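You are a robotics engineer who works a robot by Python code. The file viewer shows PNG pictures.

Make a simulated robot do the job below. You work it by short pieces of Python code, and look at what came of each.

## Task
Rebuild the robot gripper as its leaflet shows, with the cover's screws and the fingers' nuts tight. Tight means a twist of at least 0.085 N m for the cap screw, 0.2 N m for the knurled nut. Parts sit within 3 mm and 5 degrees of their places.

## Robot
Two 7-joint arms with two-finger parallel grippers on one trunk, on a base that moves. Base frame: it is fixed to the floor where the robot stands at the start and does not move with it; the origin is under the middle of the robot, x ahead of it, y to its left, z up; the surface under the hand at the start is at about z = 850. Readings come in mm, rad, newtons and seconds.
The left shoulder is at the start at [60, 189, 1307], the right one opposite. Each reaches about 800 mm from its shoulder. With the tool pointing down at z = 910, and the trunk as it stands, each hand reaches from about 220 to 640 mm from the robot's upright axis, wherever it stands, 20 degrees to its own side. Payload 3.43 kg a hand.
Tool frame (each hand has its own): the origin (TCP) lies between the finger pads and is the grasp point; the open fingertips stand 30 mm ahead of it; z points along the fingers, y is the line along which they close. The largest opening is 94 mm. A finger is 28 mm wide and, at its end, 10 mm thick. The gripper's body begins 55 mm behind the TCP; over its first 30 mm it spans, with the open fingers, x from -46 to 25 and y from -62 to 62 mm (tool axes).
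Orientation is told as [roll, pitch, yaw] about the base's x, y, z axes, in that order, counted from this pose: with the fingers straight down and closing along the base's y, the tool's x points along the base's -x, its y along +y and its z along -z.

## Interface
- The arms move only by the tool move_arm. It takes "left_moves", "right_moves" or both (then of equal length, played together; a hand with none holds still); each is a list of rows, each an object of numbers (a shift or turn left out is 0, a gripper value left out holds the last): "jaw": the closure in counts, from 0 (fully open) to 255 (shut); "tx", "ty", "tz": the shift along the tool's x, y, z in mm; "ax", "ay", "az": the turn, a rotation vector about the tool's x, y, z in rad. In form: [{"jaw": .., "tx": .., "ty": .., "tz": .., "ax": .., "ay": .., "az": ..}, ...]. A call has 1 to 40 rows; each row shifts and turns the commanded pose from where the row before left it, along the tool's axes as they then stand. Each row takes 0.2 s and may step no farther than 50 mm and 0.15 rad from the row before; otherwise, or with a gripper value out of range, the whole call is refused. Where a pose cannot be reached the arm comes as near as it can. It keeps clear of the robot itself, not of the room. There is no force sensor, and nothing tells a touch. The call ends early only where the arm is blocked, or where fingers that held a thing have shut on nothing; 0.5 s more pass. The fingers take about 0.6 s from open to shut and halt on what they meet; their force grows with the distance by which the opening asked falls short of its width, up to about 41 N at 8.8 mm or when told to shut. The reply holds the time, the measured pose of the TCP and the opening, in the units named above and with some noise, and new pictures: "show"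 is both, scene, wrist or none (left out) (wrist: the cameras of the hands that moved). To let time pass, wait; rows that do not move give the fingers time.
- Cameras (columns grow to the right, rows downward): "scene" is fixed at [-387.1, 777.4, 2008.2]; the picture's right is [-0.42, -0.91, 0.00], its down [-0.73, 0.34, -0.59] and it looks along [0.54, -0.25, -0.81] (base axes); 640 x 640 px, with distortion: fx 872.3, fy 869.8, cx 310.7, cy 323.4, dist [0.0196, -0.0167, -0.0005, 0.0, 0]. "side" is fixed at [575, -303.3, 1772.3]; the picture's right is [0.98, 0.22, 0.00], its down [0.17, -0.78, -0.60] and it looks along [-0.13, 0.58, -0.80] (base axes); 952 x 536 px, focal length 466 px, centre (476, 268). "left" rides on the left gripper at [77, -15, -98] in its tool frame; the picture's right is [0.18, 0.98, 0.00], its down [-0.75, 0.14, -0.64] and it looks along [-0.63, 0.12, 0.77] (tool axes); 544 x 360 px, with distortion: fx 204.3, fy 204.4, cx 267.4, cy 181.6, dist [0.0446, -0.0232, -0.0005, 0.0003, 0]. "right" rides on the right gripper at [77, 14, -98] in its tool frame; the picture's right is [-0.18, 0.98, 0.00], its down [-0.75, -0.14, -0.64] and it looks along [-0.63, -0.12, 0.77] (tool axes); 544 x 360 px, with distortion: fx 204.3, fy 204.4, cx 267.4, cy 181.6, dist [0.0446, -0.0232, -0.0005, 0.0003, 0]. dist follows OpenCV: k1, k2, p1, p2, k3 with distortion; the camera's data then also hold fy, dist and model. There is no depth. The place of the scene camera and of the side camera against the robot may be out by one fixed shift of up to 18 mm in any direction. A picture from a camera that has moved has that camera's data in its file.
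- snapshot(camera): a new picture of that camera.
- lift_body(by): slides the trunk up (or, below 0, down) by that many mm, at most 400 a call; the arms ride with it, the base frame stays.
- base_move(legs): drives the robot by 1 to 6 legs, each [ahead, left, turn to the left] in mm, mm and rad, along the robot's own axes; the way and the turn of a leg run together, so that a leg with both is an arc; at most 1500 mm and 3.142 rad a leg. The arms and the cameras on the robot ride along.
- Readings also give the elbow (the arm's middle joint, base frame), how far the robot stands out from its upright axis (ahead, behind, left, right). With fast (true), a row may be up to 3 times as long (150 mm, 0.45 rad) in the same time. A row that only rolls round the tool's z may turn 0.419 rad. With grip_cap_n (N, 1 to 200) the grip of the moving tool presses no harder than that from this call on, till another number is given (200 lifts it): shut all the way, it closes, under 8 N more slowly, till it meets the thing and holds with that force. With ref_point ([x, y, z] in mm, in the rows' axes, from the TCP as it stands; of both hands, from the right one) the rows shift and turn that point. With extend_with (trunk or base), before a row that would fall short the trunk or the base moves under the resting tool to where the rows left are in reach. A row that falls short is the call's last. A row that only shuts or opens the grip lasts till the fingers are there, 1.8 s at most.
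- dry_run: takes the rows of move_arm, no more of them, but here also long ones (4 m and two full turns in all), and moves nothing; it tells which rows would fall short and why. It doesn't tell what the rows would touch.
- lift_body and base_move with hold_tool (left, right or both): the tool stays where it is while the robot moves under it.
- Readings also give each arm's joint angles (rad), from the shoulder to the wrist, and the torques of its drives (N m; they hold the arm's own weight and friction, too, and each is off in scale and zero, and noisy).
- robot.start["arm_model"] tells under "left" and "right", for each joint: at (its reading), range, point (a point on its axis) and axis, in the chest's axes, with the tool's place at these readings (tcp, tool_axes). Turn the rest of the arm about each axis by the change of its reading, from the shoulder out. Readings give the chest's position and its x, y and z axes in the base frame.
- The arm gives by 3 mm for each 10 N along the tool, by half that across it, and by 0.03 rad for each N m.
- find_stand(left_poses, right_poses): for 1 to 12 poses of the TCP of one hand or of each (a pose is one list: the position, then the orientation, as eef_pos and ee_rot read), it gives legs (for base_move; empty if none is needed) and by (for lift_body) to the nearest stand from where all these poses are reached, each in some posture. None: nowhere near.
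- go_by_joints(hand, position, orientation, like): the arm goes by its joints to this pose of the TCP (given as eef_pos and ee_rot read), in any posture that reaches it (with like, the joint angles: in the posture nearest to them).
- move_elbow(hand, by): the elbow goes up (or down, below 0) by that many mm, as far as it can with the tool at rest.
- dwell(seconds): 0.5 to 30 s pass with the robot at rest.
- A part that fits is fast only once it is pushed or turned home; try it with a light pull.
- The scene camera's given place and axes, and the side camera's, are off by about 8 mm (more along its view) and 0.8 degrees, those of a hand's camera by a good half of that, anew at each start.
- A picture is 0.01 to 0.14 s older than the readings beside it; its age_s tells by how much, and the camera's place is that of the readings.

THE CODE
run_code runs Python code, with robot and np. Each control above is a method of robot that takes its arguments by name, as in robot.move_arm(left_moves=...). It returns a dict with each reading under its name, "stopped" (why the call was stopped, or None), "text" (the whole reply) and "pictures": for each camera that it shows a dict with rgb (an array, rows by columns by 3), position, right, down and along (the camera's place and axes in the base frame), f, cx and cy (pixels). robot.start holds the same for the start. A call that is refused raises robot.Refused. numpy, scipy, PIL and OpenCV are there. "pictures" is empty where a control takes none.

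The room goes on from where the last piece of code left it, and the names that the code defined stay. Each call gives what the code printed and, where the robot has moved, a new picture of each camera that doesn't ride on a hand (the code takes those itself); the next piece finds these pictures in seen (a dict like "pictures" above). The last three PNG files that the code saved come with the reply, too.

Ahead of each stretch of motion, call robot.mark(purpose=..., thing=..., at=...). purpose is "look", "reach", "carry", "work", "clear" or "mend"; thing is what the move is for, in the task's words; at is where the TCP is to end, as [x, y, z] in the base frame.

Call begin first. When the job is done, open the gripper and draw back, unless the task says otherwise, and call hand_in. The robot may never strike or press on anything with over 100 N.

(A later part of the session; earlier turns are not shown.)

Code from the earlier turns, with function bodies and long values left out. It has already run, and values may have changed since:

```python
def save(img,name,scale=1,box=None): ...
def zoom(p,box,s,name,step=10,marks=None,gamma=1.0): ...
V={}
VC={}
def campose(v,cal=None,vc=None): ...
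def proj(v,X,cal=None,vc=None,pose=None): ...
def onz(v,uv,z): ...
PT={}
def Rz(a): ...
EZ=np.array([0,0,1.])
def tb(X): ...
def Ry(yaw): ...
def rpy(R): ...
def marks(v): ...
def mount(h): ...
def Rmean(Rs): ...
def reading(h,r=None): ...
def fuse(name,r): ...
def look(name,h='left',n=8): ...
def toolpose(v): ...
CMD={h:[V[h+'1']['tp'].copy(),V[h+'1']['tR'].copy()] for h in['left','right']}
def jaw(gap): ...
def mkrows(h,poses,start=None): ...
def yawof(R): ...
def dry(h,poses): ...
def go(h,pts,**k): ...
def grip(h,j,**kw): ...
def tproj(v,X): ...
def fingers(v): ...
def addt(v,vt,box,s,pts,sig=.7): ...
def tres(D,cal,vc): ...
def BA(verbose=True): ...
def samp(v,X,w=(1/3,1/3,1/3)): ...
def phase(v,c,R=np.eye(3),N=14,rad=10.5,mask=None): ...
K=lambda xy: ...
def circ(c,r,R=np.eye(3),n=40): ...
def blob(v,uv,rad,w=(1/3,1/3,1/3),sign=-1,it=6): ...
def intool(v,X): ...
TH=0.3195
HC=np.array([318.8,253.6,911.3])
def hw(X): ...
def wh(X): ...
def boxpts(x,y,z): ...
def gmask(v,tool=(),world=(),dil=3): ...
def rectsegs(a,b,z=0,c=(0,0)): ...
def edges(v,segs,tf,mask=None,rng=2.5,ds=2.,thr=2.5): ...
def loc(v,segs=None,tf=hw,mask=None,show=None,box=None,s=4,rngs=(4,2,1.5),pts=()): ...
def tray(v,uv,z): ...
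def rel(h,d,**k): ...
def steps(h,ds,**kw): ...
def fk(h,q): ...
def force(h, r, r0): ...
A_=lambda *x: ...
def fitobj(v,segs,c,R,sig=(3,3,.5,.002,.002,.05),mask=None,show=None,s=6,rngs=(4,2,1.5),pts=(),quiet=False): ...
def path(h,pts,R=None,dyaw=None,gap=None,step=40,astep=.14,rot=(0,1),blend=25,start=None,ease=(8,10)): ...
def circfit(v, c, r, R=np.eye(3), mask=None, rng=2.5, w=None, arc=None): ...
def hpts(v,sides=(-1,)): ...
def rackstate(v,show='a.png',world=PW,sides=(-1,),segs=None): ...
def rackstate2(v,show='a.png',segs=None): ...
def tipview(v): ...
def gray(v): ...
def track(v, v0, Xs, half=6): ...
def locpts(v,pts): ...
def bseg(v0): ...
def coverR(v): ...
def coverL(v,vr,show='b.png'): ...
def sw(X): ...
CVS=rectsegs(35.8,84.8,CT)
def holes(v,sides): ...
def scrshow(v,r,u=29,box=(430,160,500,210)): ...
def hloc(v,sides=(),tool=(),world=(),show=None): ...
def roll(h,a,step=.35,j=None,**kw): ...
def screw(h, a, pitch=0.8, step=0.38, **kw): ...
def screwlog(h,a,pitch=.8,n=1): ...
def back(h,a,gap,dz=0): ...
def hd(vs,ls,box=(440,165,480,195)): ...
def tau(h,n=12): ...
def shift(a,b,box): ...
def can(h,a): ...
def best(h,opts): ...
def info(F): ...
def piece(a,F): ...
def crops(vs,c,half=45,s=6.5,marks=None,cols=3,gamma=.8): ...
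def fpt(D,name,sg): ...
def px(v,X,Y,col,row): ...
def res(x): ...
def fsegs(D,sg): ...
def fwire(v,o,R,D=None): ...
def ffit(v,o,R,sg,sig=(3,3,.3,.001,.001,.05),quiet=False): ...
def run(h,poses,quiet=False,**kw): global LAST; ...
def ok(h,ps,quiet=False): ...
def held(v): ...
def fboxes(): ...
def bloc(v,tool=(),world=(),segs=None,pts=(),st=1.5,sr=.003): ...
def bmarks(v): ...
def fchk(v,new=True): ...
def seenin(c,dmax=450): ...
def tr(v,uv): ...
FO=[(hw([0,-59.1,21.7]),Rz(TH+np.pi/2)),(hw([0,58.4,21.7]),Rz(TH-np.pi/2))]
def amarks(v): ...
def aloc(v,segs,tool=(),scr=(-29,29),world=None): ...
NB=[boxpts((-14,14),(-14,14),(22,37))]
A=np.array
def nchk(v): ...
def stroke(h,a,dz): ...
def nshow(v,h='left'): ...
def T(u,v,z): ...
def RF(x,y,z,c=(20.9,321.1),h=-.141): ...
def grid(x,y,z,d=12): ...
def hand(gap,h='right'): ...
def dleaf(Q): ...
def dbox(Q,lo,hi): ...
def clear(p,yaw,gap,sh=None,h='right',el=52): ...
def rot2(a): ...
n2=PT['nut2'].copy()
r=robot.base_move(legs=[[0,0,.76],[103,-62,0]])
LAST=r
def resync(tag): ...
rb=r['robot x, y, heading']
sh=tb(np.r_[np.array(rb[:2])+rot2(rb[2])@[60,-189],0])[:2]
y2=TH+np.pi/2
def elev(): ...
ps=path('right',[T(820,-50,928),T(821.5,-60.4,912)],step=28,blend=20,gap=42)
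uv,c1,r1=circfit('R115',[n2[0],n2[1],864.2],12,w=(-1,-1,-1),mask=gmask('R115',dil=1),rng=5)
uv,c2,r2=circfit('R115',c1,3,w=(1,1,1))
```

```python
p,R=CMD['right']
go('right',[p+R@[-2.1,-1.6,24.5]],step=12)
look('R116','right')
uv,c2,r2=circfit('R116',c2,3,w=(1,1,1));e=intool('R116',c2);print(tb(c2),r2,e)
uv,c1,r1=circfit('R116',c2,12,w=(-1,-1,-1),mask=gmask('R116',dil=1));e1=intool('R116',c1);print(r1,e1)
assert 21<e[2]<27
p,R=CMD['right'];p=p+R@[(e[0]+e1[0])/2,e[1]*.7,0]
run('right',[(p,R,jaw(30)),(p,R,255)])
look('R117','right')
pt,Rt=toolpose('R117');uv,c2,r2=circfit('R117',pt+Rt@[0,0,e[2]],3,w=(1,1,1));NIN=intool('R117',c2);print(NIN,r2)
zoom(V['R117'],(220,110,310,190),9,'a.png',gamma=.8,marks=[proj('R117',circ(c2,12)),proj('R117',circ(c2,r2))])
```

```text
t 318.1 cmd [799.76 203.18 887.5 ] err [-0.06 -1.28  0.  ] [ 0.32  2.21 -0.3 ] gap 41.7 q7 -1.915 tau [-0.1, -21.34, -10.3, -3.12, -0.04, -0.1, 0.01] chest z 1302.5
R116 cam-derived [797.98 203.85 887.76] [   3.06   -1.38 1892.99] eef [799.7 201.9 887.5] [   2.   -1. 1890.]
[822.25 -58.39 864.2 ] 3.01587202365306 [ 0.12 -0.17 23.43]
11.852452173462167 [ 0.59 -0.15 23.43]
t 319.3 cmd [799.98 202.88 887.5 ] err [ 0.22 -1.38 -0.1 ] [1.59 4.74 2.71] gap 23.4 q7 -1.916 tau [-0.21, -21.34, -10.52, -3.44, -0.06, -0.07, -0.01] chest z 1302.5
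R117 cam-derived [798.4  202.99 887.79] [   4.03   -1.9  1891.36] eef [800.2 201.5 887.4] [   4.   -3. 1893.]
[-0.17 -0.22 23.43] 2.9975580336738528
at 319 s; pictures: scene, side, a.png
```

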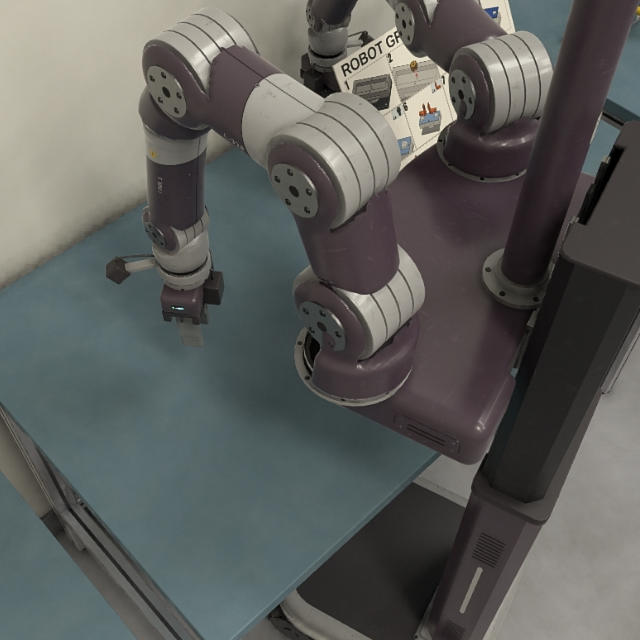

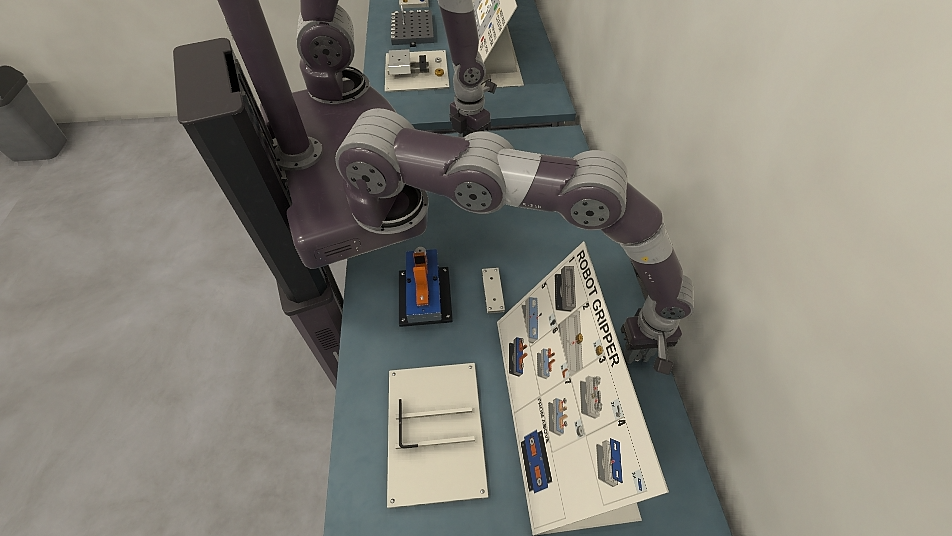

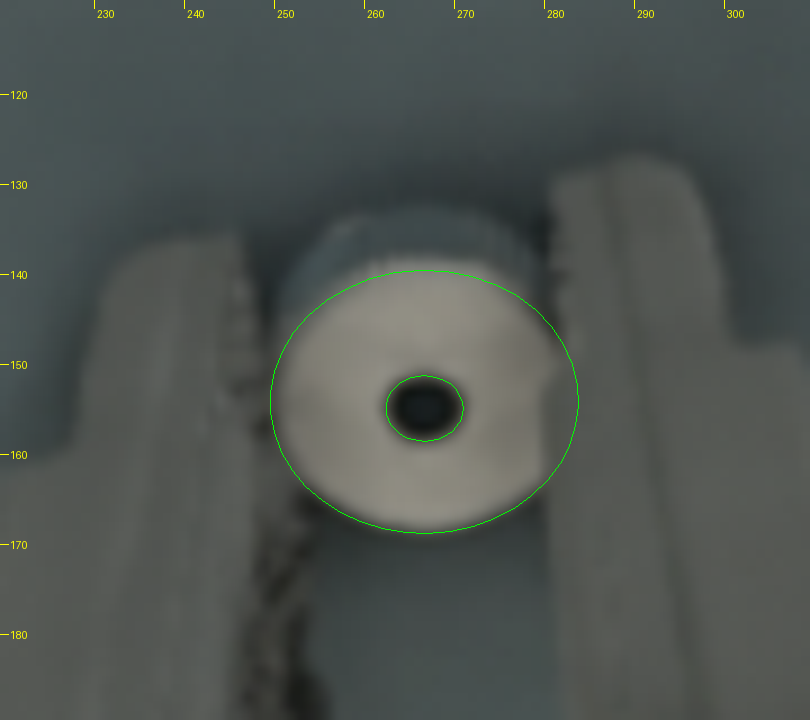

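```python
NIN[0]=.05
robot.mark(purpose="carry",thing="knurled nut",at=[float(x) for x in hw([0,-59.1,66])])
p,R=CMD['right']
ps=[(p+EZ*d,R,None) for d in (1.5,5,11,20)]
ps+=path('right',[T(818,-45,935),T(812,110,970),T(760,205,995)],R=Ry(TH+2.25),rot=(.6,1),step=30,start=(ps[-1][0],R),ease=(60,10),blend=40)
print(np.min([clear(a[0],yawof(a[1]),24,sh) for a in ps[5:]],0),[round(clear(a[0],yawof(a[1]),24,sh)[1]) for a in ps])
dT=T(-262,-25,0)
cl=np.min([clear(ps[-1][0]+dT*s,TH+2.25,24) for s in np.linspace(0,1,25)],0);print(cl)
assert ok('right',ps) and cl[0]>15
run('right',ps);elev()
leg=rot2(-rb[2])@dT[:2];print(leg)
r=robot.base_move(legs=[[float(leg[0]),float(leg[1]),0]]);LAST=r;print(r['text'])
resync('118')
zoom(V['R118'],(0,0,544,360),2.2,'a.png',step=50,gamma=.8,marks=amarks('R118'))
zoom(V['L118'],(0,0,544,360),2.2,'b.png',step=50,gamma=.8)
```

```text
[ 65.3    5.92 286.63  71.75  67.05] [0, 0, 0, 0, 4, 6, 7, 8, 9, 12, 16, 24, 34, 46, 48, 48]
[ 22.58  47.79  54.87 144.83]
t 322.9 cmd [657.15 433.34 995.  ] err [-3.65  0.16  0.1 ] [-0.25 -2.22 -3.5 ] gap 23.4 q7 -2.007 tau [-0.61, -17.41, -9.25, -2.8, 0.02, 0.0, 0.01] chest z 1302.6
forearm elevation 69.78766225197475 [0.07, 1.066, -0.112, 1.836, -0.003, 0.351, -2.007] [756.59 206.3  995.1 ] [ 632.41  174.18 1443.  ]
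[-257.11   56.25]
t: 324.6
left_eef_pos: [95.0, 524.6, 1005.2]
left_ee_rot: [0.005, 0.001, -2.144]
left_finger_gap: 29.7
left_joint angles: [-0.222, 0.25, 1.021, 1.691, 0.014, 0.178, -2.564]
left_joint torques: [-0.27, -8.61, -6.99, -2.13, 0.03, -0.18, -0.07]
left_elbow: [23.5, 494.5, 1471.1]
right_eef_pos: [409.5, 327.5, 997.2]
right_ee_rot: [-0.004, 0.002, 2.569]
right_finger_gap: 23.4
right_joint angles: [0.068, 1.068, -0.113, 1.831, -0.005, 0.353, -2.005]
right_joint torques: [-0.06, -18.05, -9.18, -2.8, -0.14, -0.09, 0.02]
right_elbow: [299.7, 259.2, 1445.2]
trunk travel left (down, up): [-875.0, 115.0]
robot x, y, heading: [-101.0, 224.4, 0.631]
stands out: [526.0, 255.0, 268.0, 318.0]
chest position: [-103.7, 224.5, 1302.3]
chest axes: [[0.8094, 0.5872, 0.0028], [-0.5872, 0.8094, -0.0009], [-0.0028, -0.0009, 1.0]]
L118 cam-derived [  93.86  523.14 1006.47] [    3.62     2.43 -2142.43] eef [  95.   524.6 1005.2] [    5.     1. -2144.]
left [ 254.19  467.7  1005.83] -2.4627137795051337
R118 cam-derived [406.85 327.66 998.59] [  -5.07    5.03 2567.25] eef [409.5 327.5 997.2] [  -4.    2. 2569.]
right [490.41 182.8  997.89] 2.248626228869066
at 325 s; pictures: scene, side, a.png, b.png
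```

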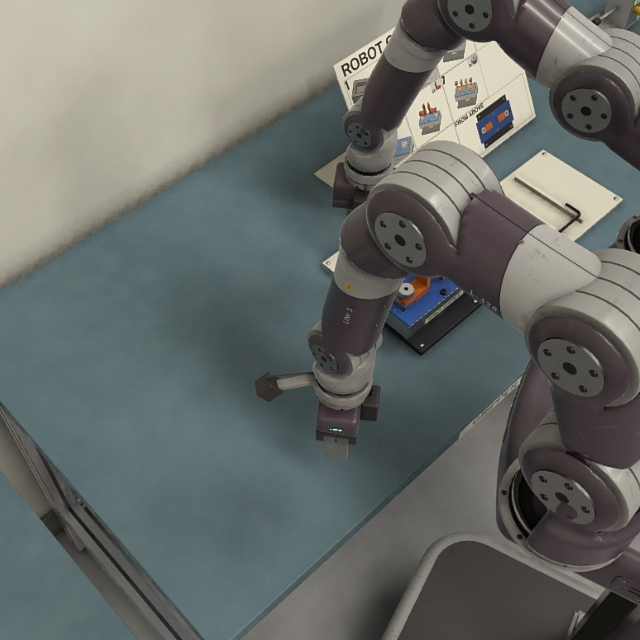

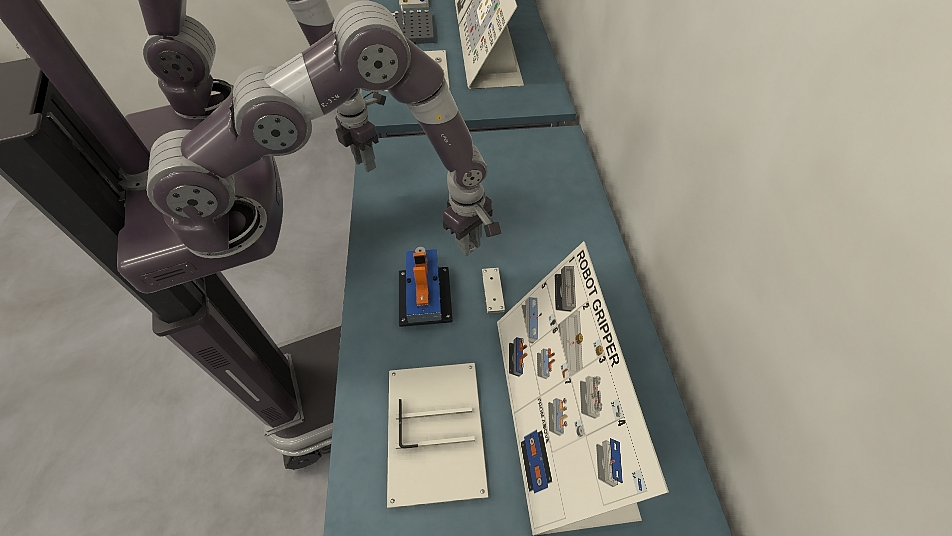

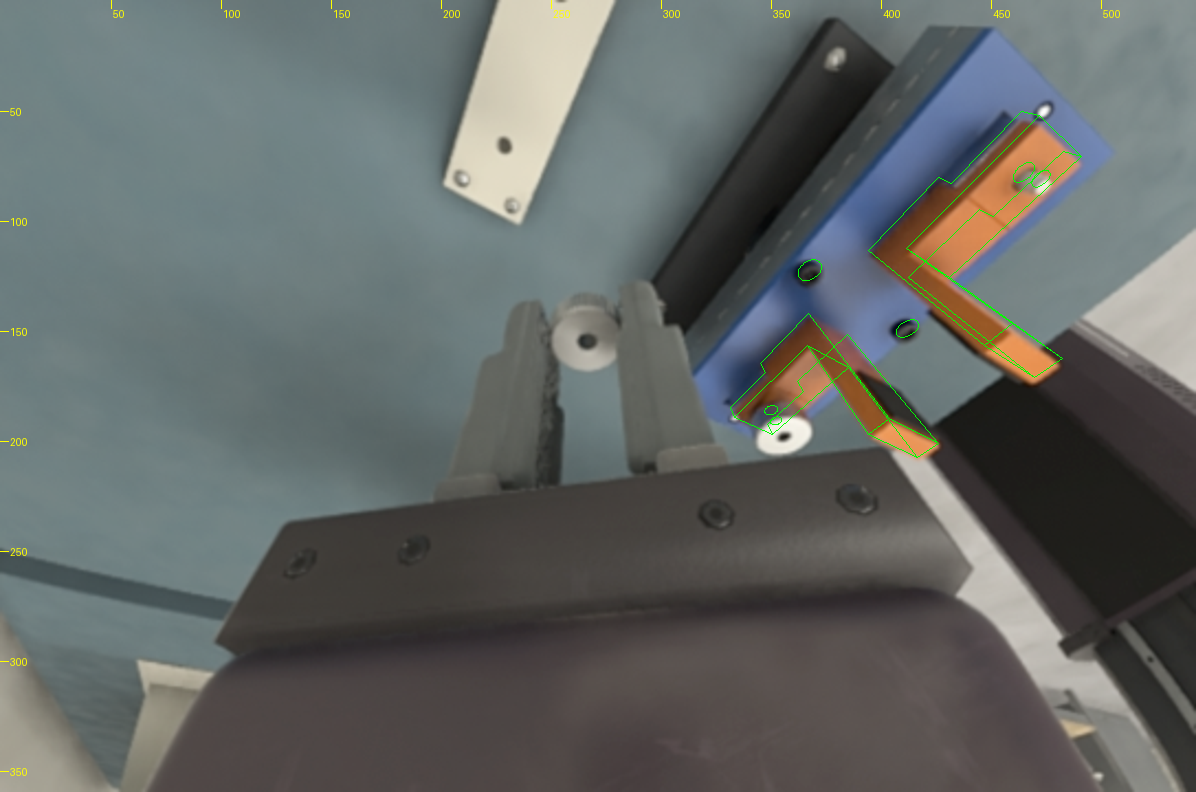

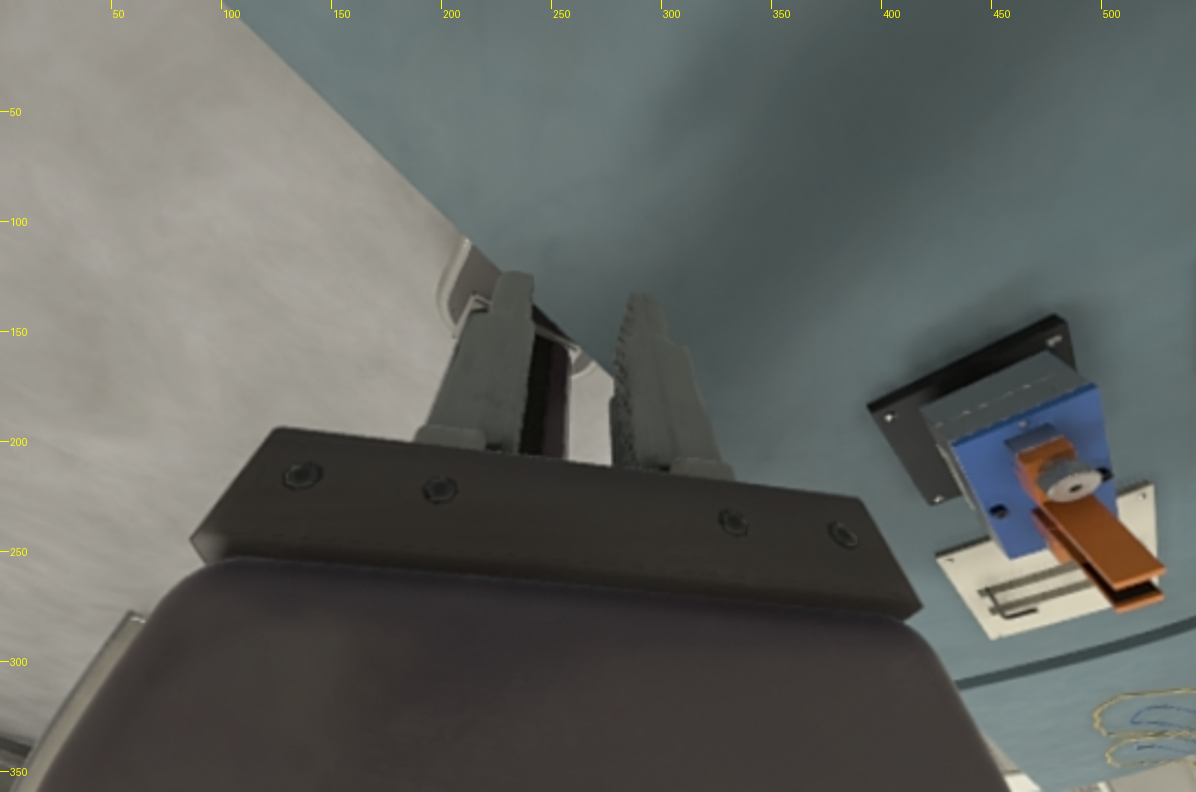

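```python
aloc('R118',CVS,NB,world=[o+boxpts((-13,45),(-13,13),(-15,55))@R.T for o,R in FO[1:]]+[FO[0][0]+boxpts((33,47),(-13,13),(-15,55))@FO[0][1].T,FO[0][0]+boxpts((-13,47),(-13,13),(-15,8))@FO[0][1].T])
S=[(A([-12,-12,0.]),A([-12,12,0.])),(A([-12,12,0.]),A([25,12,0.])),(A([-12,-12,0.]),A([33,-12,0.])),(A([12.5,-12,-15.5]),A([43,-12,-15.5]))]
o5,R5=fitobj('R118',S,FO[0][0]+Rz(TH)@[0,1.2,.3],FO[0][1],sig=(2,2,.3,.003,.003,.02),rngs=(3,1.5,1.5));print(wh(o5))
print('stud top',wh(onz('R118',(473.3,84),29.2)))
a=zoom(V['R118'],(380,30,520,190),5.5,'t.png',gamma=.8,marks=fwire('R118',o5,R5)+[proj('R118',circ(o5+[0,0,7.3],2.5))]+[proj('R118',hw(np.linspace(a,b,8))) for a,b in CVS]+[proj('R118',hw(circ([u,0,10.3],4.4))) for u in(-29,29)])
b=zoom(V['L118'],(440,180,520,260),11,'t.png',gamma=.7);save(np.hstack([a,b]),'a.png')
```

```text
R118 vc [-0.58 -1.56 -1.43] [ 1.79  0.09 -1.24] | 0:0.00(14) 2:-0.03(129) 3:0.07(69)
  true-cmd [ 0.35 -1.25  0.66] [-1.08 -3.36  0.13] tcp [109.67  40.42  86.56] yaw rel 2.250
R118 obj d [-0.5  -0.15  0.12] [  1.02  -7.26 -14.5 ] | seg res 1:-0.02(26) 2:0.24(35) 3:-0.26(22)
[ -0.52 -57.88  22.12]
stud top [-859.39 -248.82 -882.1 ]
at 325 s; pictures: t.png, a.png
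```

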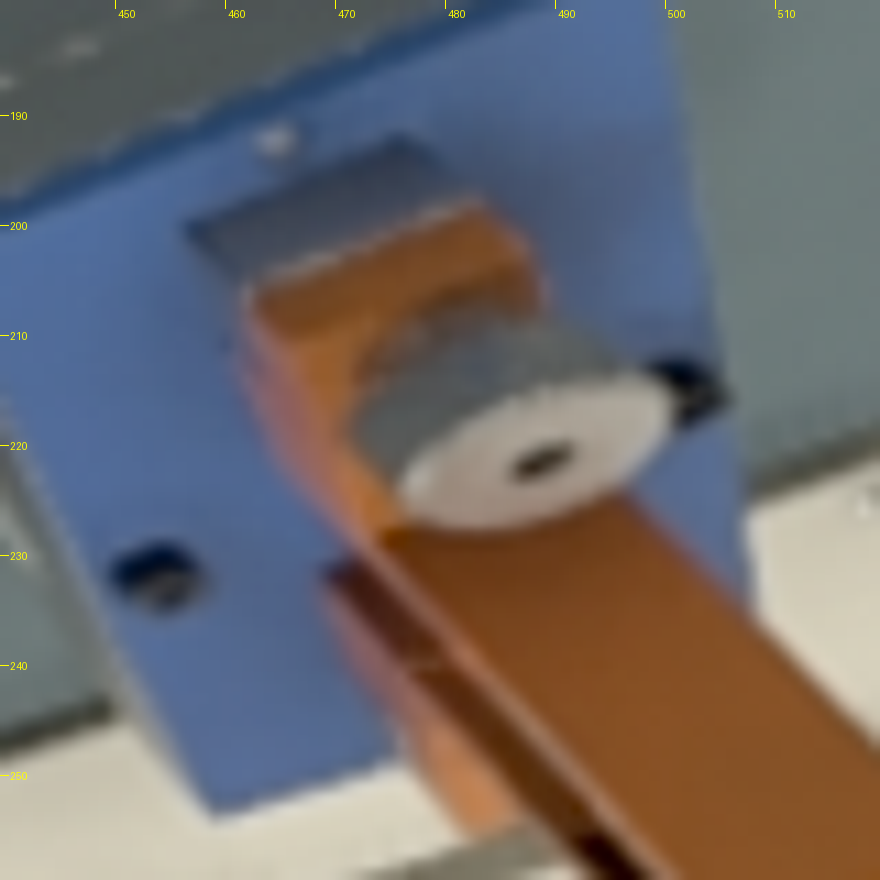

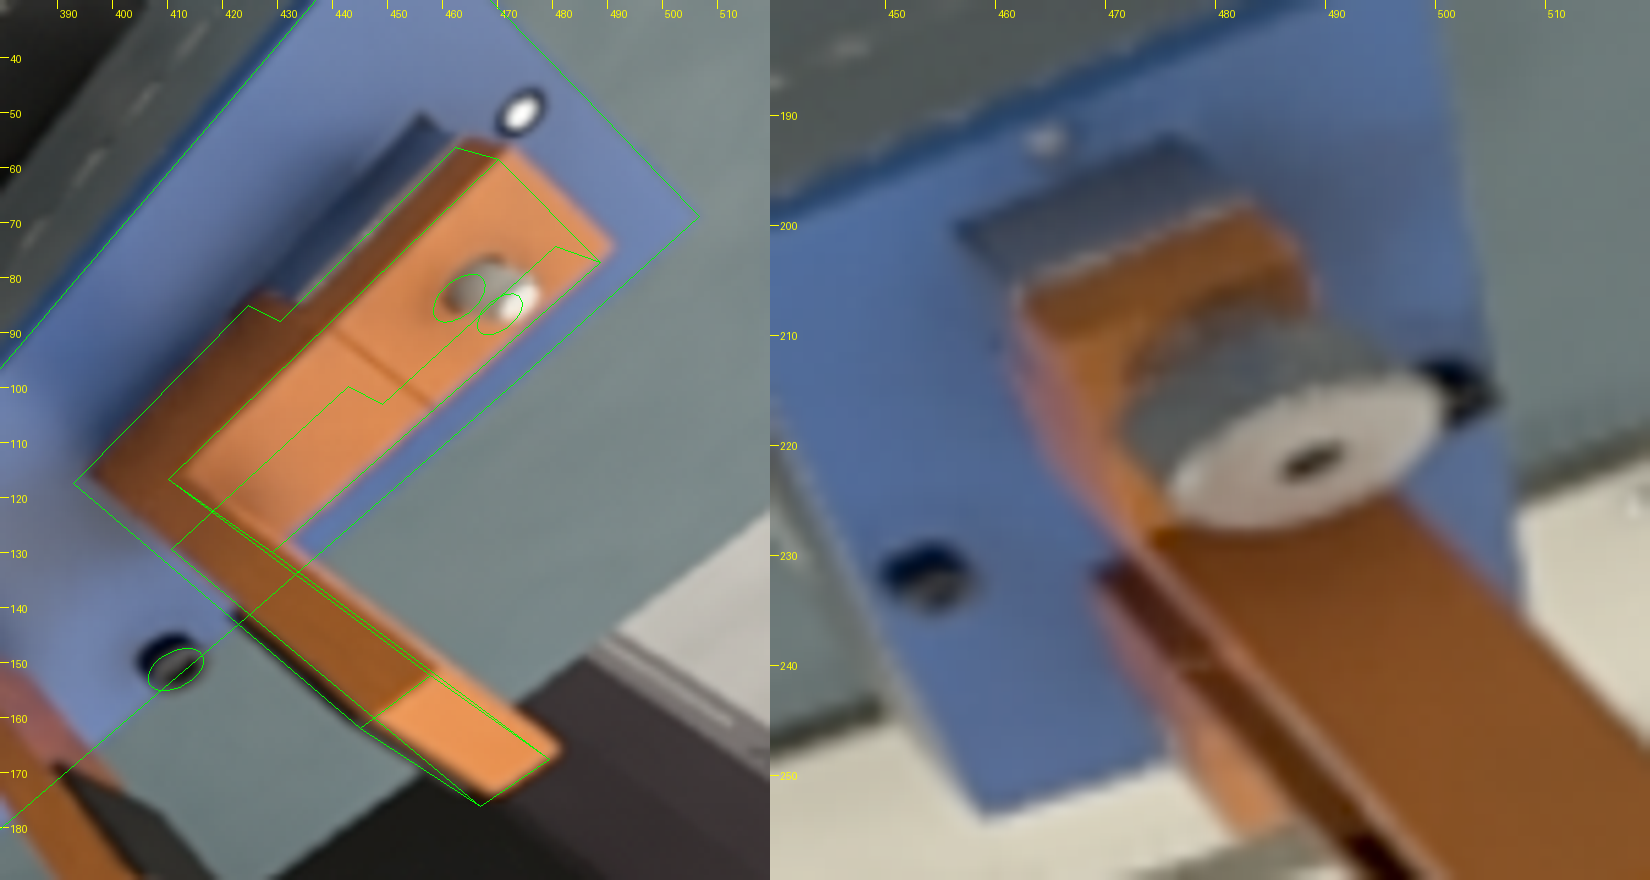

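```python
o5,R5=fitobj('R118',S,FO[0][0]+Rz(TH)@[0,-.6,.5],FO[0][1],sig=(2,2,.3,.003,.003,.02),rngs=(3,1.5,1.5));print(wh(o5))
st_=wh(onz('R118',(473.6,84.6),HC[2]+29.2));print('stud top',st_)
tgt=hw([-.3,-59.4+1.0,71])
ps=path('right',[hw([62,-58.4,80]),hw([-.3,-58.4,79]),tgt],R=Ry(TH+2.78),rot=(0,.7),step=28,ease=(10,5),blend=35)
print(np.min([clear(a[0],yawof(a[1]),24) for a in ps[:-4]],0));assert ok('right',ps)
run('right',ps);F4=LAST;print(LAST['right_joint angles'],LAST.get("right joints allow a turn about the tool's z of"))
look('R119','right')
p,R=aloc('R119',CVS,NB);print('nut bottom',wh(p+R@(NIN+[0,0,13])))
zoom(V['R119'],(190,50,400,210),6,'a.png',gamma=.7,marks=fwire('R119',o5,R5)+[proj('R119',hw(np.linspace(a,b,8))) for a,b in CVS]+[proj('R119',hw(circ([u,0,10.3],4.4))) for u in(-29,29)])
```

```text
R118 obj d [-0.29 -0.14  0.12] [-0.04 -7.66 -9.87] | seg res 0:0.05(18) 1:-0.00(25) 2:0.20(35) 3:-0.32(20)
[ -0.32 -59.74  22.32]
stud top [ -1.34 -59.86  29.2 ]
[ 90.83 317.94  12.42 133.4 ]
t 326.8 cmd [336.86 198.06 982.3 ] err [ 3.24 -0.26 -0.4 ] [-1.87  3.08 -0.5 ] gap 23.4 q7 -2.803 tau [-0.33, -14.94, -6.76, -0.55, -0.38, -0.14, 0.12] chest z 1303.0
[0.314, 0.906, 0.082, 2.213, 0.016, -0.054, -2.803] [6.283, -2.967]
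R119 cam-derived [341.18 199.26 981.45] [   3.05   -3.76 3100.67] eef [340.1 197.8 981.9] [   2.   -3. 3099.]
R119 vc [-0.16 -1.31  2.96] [ 2.01  0.8  -0.91] | 0:-0.89(3) 1:-0.09(6) 2:0.33(166) 3:0.16(53)
  true-cmd [ 3.16 -0.33 -3.89] [-2.86  1.53  1.55] tcp [  2.86 -58.73  67.11] yaw rel 2.782
nut bottom [  2.89 -58.63  30.68]
at 327 s; pictures: scene, side, a.png
```

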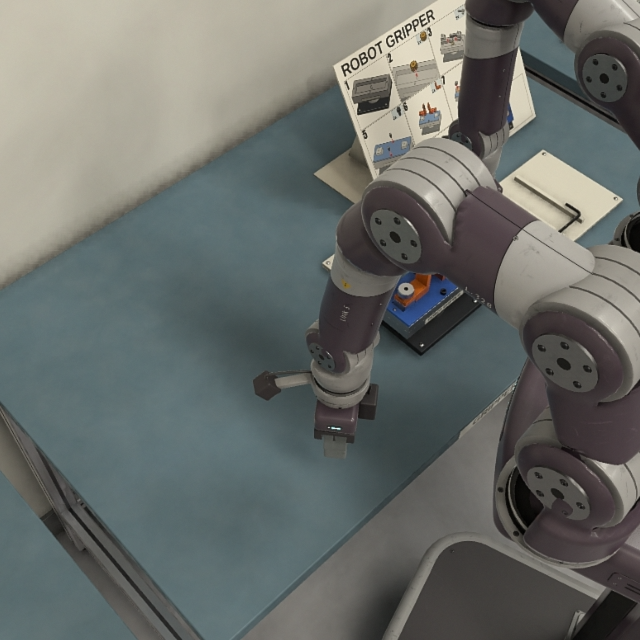

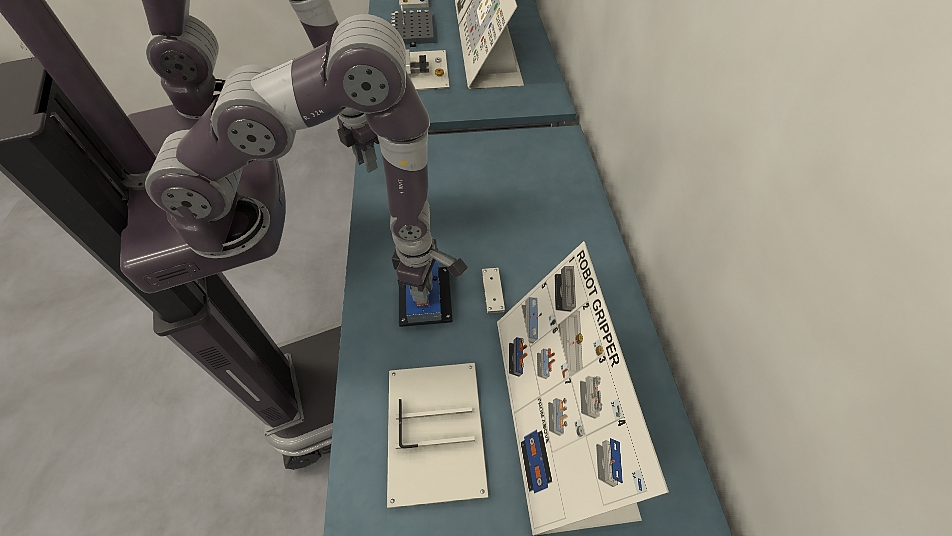

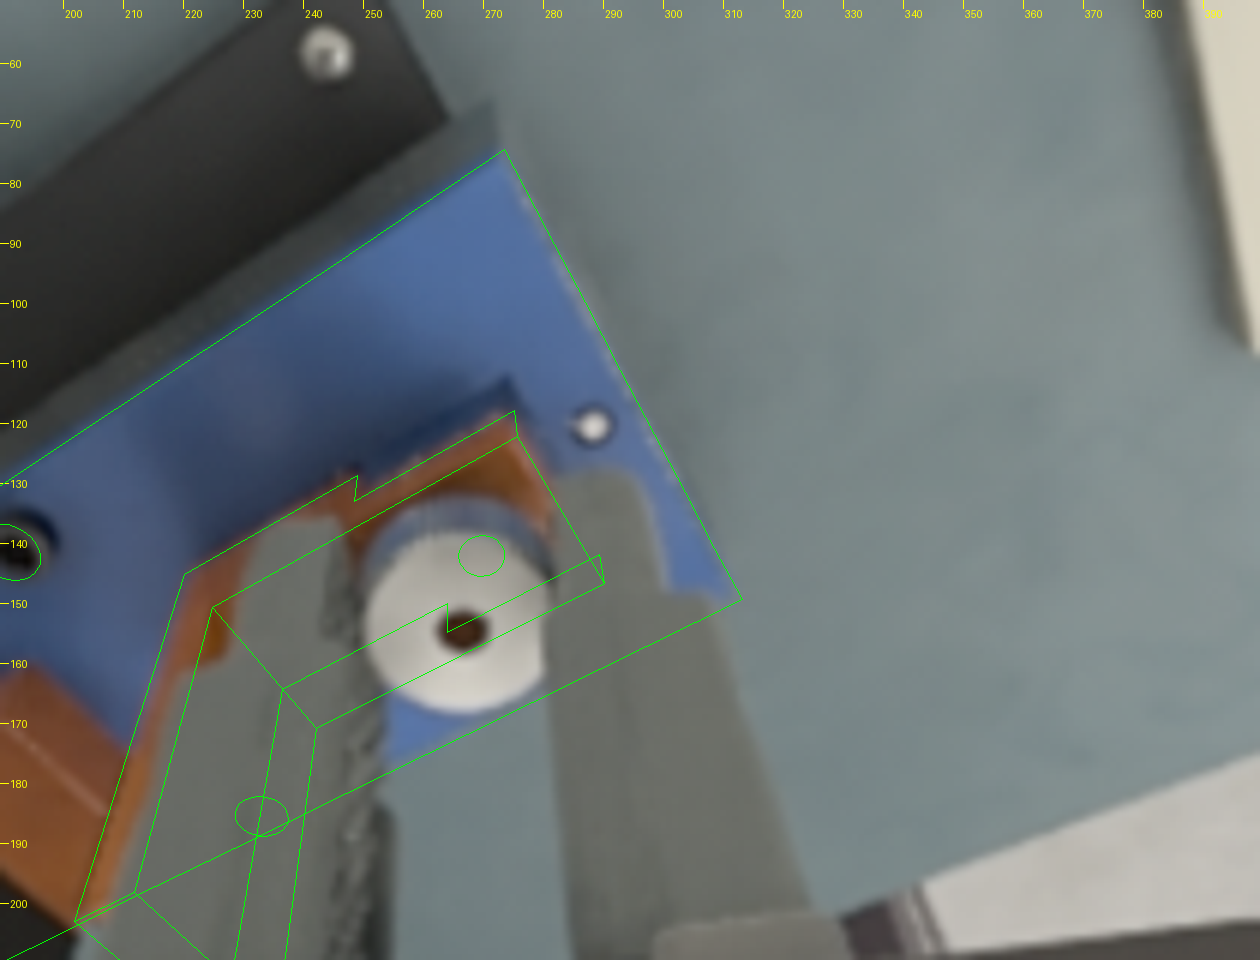

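```python
DW=np.mean([circfit(v,hw([0,-78,5]),2,w=(-1,-1,0),rng=3)[1] for v in('L86','L87','L88','L89','R118')],0);print(wh(DW),[wh(circfit(v,DW,2,w=(-1,-1,0),rng=3)[1]) for v in('L86','L88','R118')])
def rloc(v):
    VC[v]=np.zeros(6);p,R=toolpose(v);m=gmask(v,NB,dil=1)
    d1=wh(circfit(v,DW,2,w=(-1,-1,0),rng=3)[1])-wh(DW)
    c_=hw([29,0,10.3]);o=campose(v,None,None)[0];aa=np.arctan2(*(c_-o)[1::-1]);d2=wh(circfit(v,c_,4.5,w=(0,1,1),arc=(aa-1.8,aa+1.8))[1])-[29,0,10.3]
    oc,Rc=fitobj(v,[(A([35.8,0,5]),A([35.8,-84.8,5])),(A([35.8,-84.8,5]),A([-25,-84.8,5]))],HC,Rz(TH),sig=(3,3,.01,1e-4,1e-4,.003),mask=m,rngs=(3,1.5,1.5),quiet=True)
    of,Rf=fitobj(v,[(A([-12,-12,0.]),A([-12,3,0.])),(A([-12,-12,0.]),A([12,-12,0.])),(A([-12,-12,-7.7]),A([12,-12,-7.7]))],o5,R5,sig=(3,3,.01,1e-4,1e-4,.005),rngs=(3,1.5,1.5),quiet=True)
    nb=wh(p+R@(NIN+[0,0,13]))
    print(v,'nut raw',nb,'| seen shift: dowel',d1[:2],'screw',d2[:2],'cover',wh(oc)[:2],'| finger hole',wh(of),'force',force('right',LAST,F4))
    zoom(V[v],(235,100,315,175),12,'a.png',gamma=.6,marks=fwire(v,of,Rf))
    return nb,(d1[:2]+d2[:2]+wh(oc)[:2])/3,wh(of)
rloc('R119')
```

```text
[  0.06 -78.97   5.  ] [array([  0.23, -78.8 ,   5.  ]), array([  0.08, -79.01,   5.  ]), array([ -0.23, -79.26,   5.  ])]
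R119 nut raw [  3.41 -59.    33.94] | seen shift: dowel [-0.88  0.77] screw [-1.25  1.13] cover [ 0.64 -0.06] | finger hole [ -0.64 -58.3   22.32] force [0. 0. 0.]
at 327 s; pictures: a.png
```

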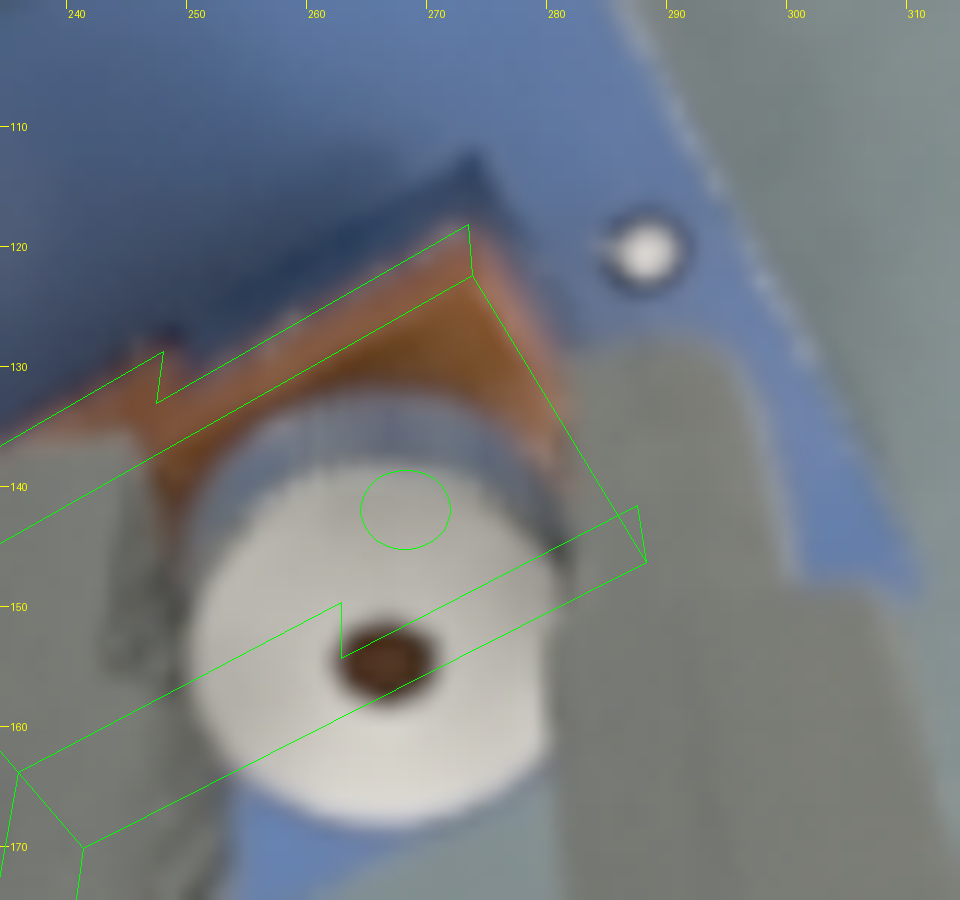

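```python
steps('right',[[-3,.2,-1.2],[-1.1,.1,-1.2]])
look('R120','right');nb,sft,of=rloc('R120')
stud=np.array([-.7,-58.7])+(sft-np.array([-.5,.61]));dd=stud-nb[:2];print(dd)
assert np.abs(dd).max()<2
dd*=.85
steps('right',[[dd[0],dd[1],-.5],[0,0,-(nb[2]-30.3)-.8]])
look('R121','right');nb,sft,of=rloc('R121');print(np.array([-.7,-58.7])+(sft-np.array([-.5,.61]))-nb[:2])
```

```text
t 327.4 cmd [332.87 197.06 979.9 ] err [6.93 2.84 1.1 ] [-1.26 -5.95 -1.5 ] gap 23.4 q7 -2.806 tau [-0.57, -10.46, -3.15, 1.61, -0.24, 0.63, 0.07] chest z 1303.2
R120 cam-derived [338.24 198.55 981.93] [  -0.37    4.9  3100.89] eef [339.8 199.9 981. ] [   1.    6. 3098.]
R120 nut raw [  2.42 -57.87  33.73] | seen shift: dowel [-0.86  1.43] screw [-0.98  2.13] cover [0.9  0.74] | finger hole [ -0.75 -57.63  22.32] force [ 3.55 -0.57 11.45]
[-2.93 -0.  ]
Traceback (most recent call last):
  File "code148", line 4, in <module>
    assert np.abs(dd).max()<2
           ^^^^^^^^^^^^^^^^^^
AssertionError
at 327 s; pictures: scene, side, a.png
```

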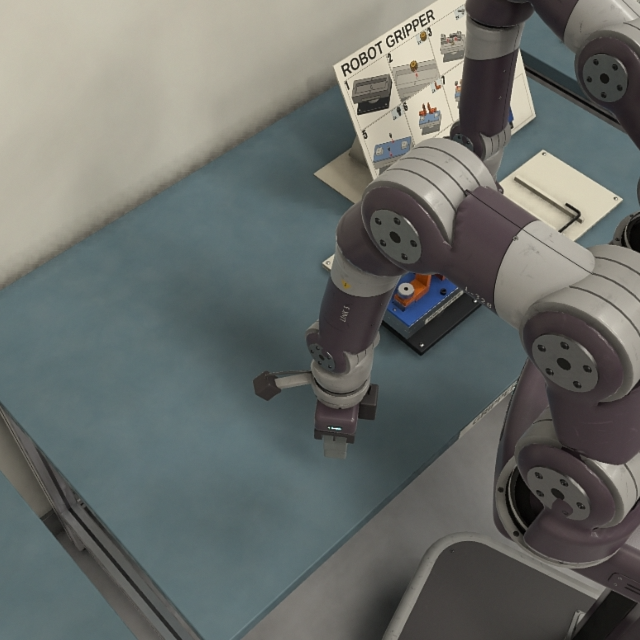

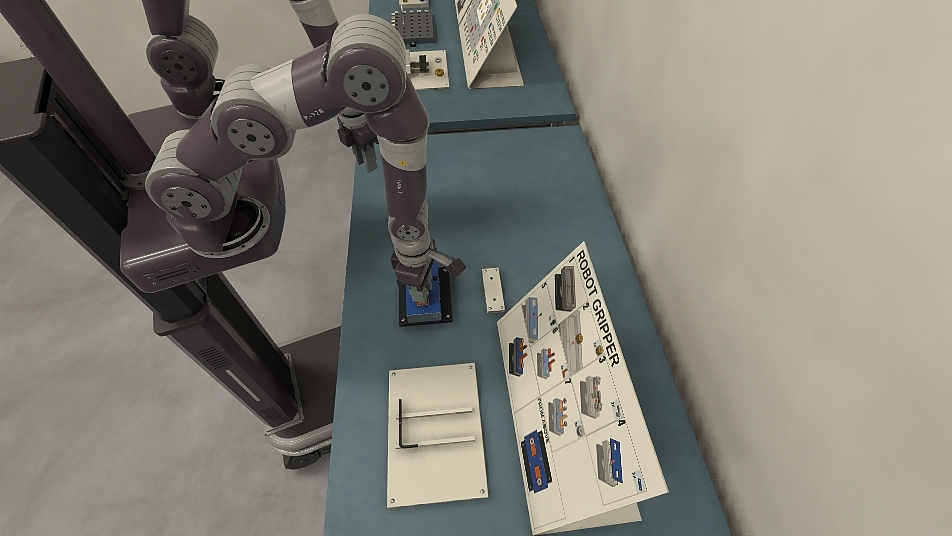

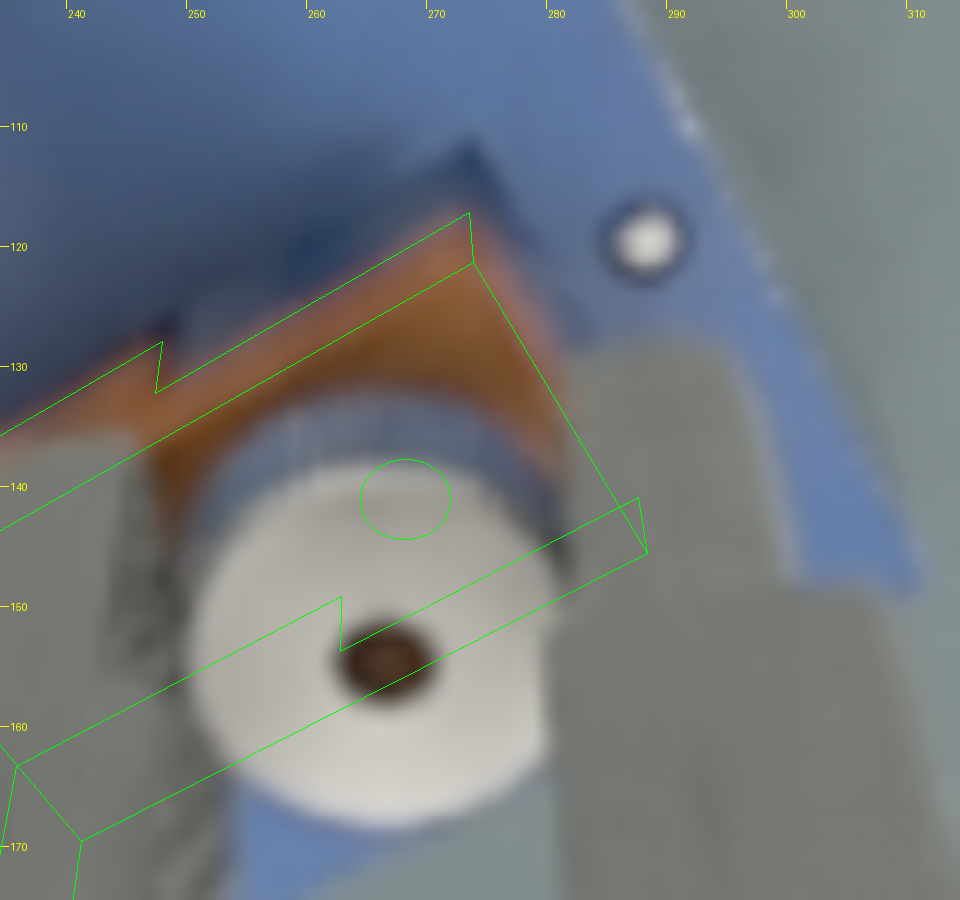

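```python
steps('right',[[0,0,2],[0,0,1.6]])
look('R121','right');nb,sft,of=rloc('R121');dd=np.array([-.7,-58.7])+(sft-np.array([-.5,.61]))-nb[:2];print(dd)
```

```text
t 328.2 cmd [332.87 197.06 983.5 ] err [ 2.93  0.84 -0.8 ] [-0.91  2.04 -0.5 ] gap 23.4 q7 -2.794 tau [0.04, -14.67, -6.58, -0.27, -0.13, -0.05, 0.06] chest z 1303.0
R121 cam-derived [336.33 197.49 982.86] [   0.93   -3.6  3099.14] eef [335.8 197.9 982.7] [   1.   -2. 3099.]
R121 nut raw [ -1.15 -58.31  35.05] | seen shift: dowel [-2.06  1.15] screw [-1.21  2.49] cover [-0.35  0.36] | finger hole [  1.01 -59.72  22.32] force [0.46 1.62 0.16]
[-0.25  0.34]
at 328 s; pictures: scene, side, a.png
```

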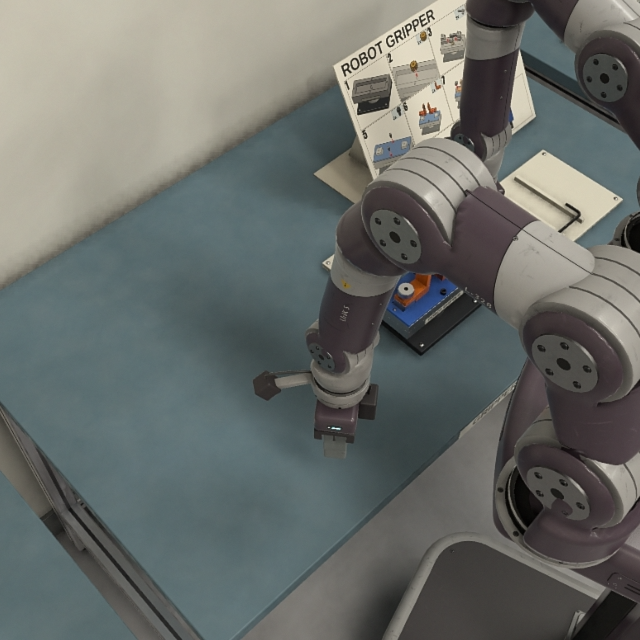

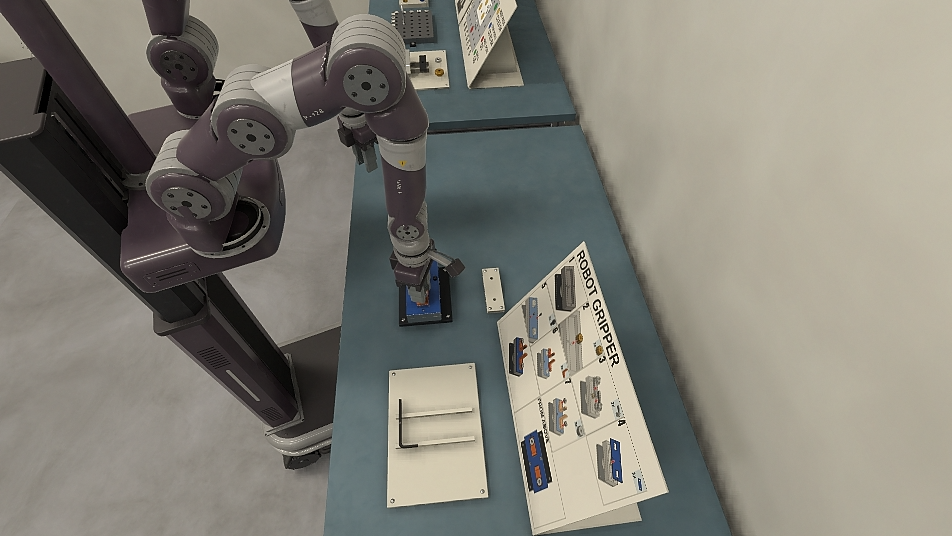

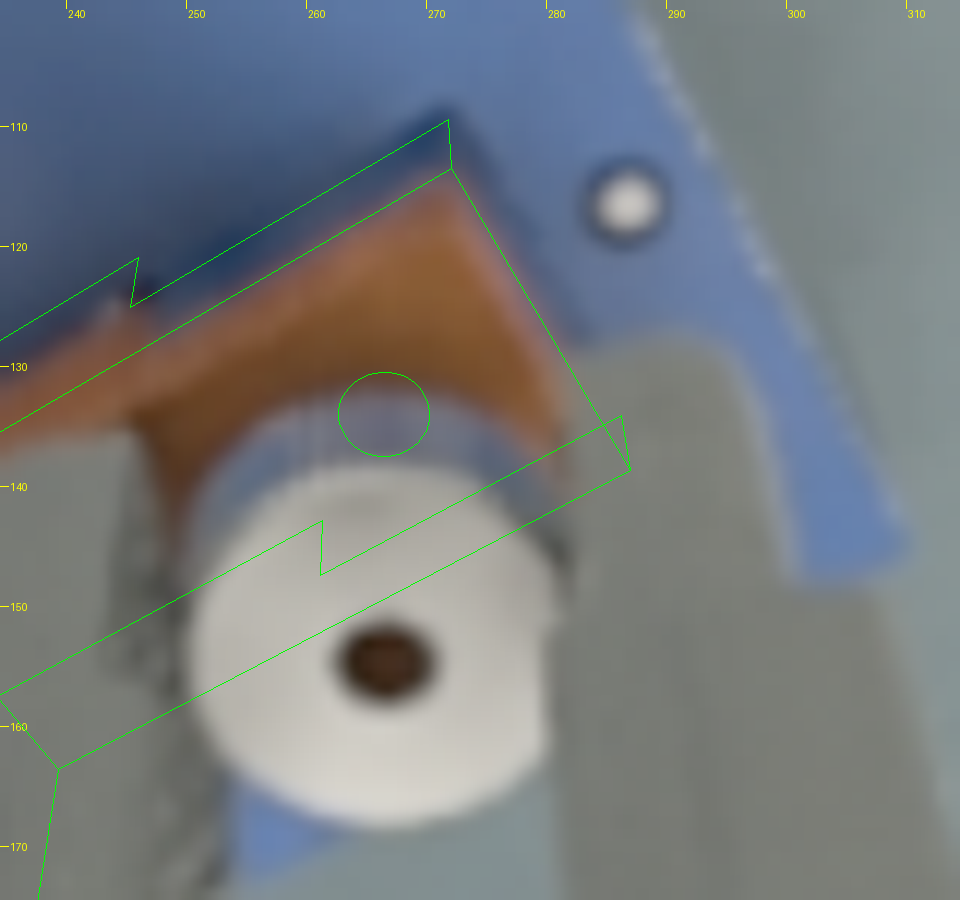

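```python
steps('right',[[-.5,.2,-.5],[0,0,-1.5],[0,0,-1.5]])
look('R122','right');nb,sft,of=rloc('R122');print(wh(V['R122']['tp']))
if wh(V['R122']['tp'])[2]<69.2:
    steps('right',[[0,0,-1.3],[0,0,-1.3]])
    look('R123','right');nb,sft,of=rloc('R123');print(wh(V['R123']['tp']))
```

```text
t 329.0 cmd [332.33 197.09 980.  ] err [ 4.27  0.31 -2.2 ] [-0.91  2.04 -0.5 ] gap 23.4 q7 -2.793 tau [-0.04, -15.09, -5.95, 0.96, -0.16, 0.64, 0.03] chest z 1303.0
R122 cam-derived [335.9  198.14 978.32] [   0.81   -1.7  3099.77] eef [336.6 197.4 977.8] [   1.   -2. 3099.]
R122 nut raw [ -0.92 -58.31  30.33] | seen shift: dowel [-1.33  1.43] screw [-1.17  0.04] cover [0.29 0.61] | finger hole [ -0.85 -57.62  22.32] force [ 3.24  1.34 -4.22]
[ -0.97 -58.48  66.76]
t 329.8 cmd [332.33 197.09 977.4 ] err [4.47 1.51 0.7 ] [-0.91  2.04 -0.5 ] gap 23.4 q7 -2.793 tau [-0.09, -11.32, -4.76, 0.31, -0.16, 0.41, 0.04] chest z 1303.2
R123 cam-derived [336.03 198.14 978.3 ] [   1.05   -1.5  3099.46] eef [336.8 198.6 978.1] [   1.   -2. 3099.]
R123 nut raw [ -0.57 -57.8   30.47] | seen shift: dowel [-1.1   2.12] screw [-0.49  0.48] cover [0.59 1.3 ] | finger hole [ -0.32 -59.03  22.32] force [1.81 1.15 8.8 ]
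[ -0.62 -57.97  66.9 ]
at 330 s; pictures: scene, side, a.png
```

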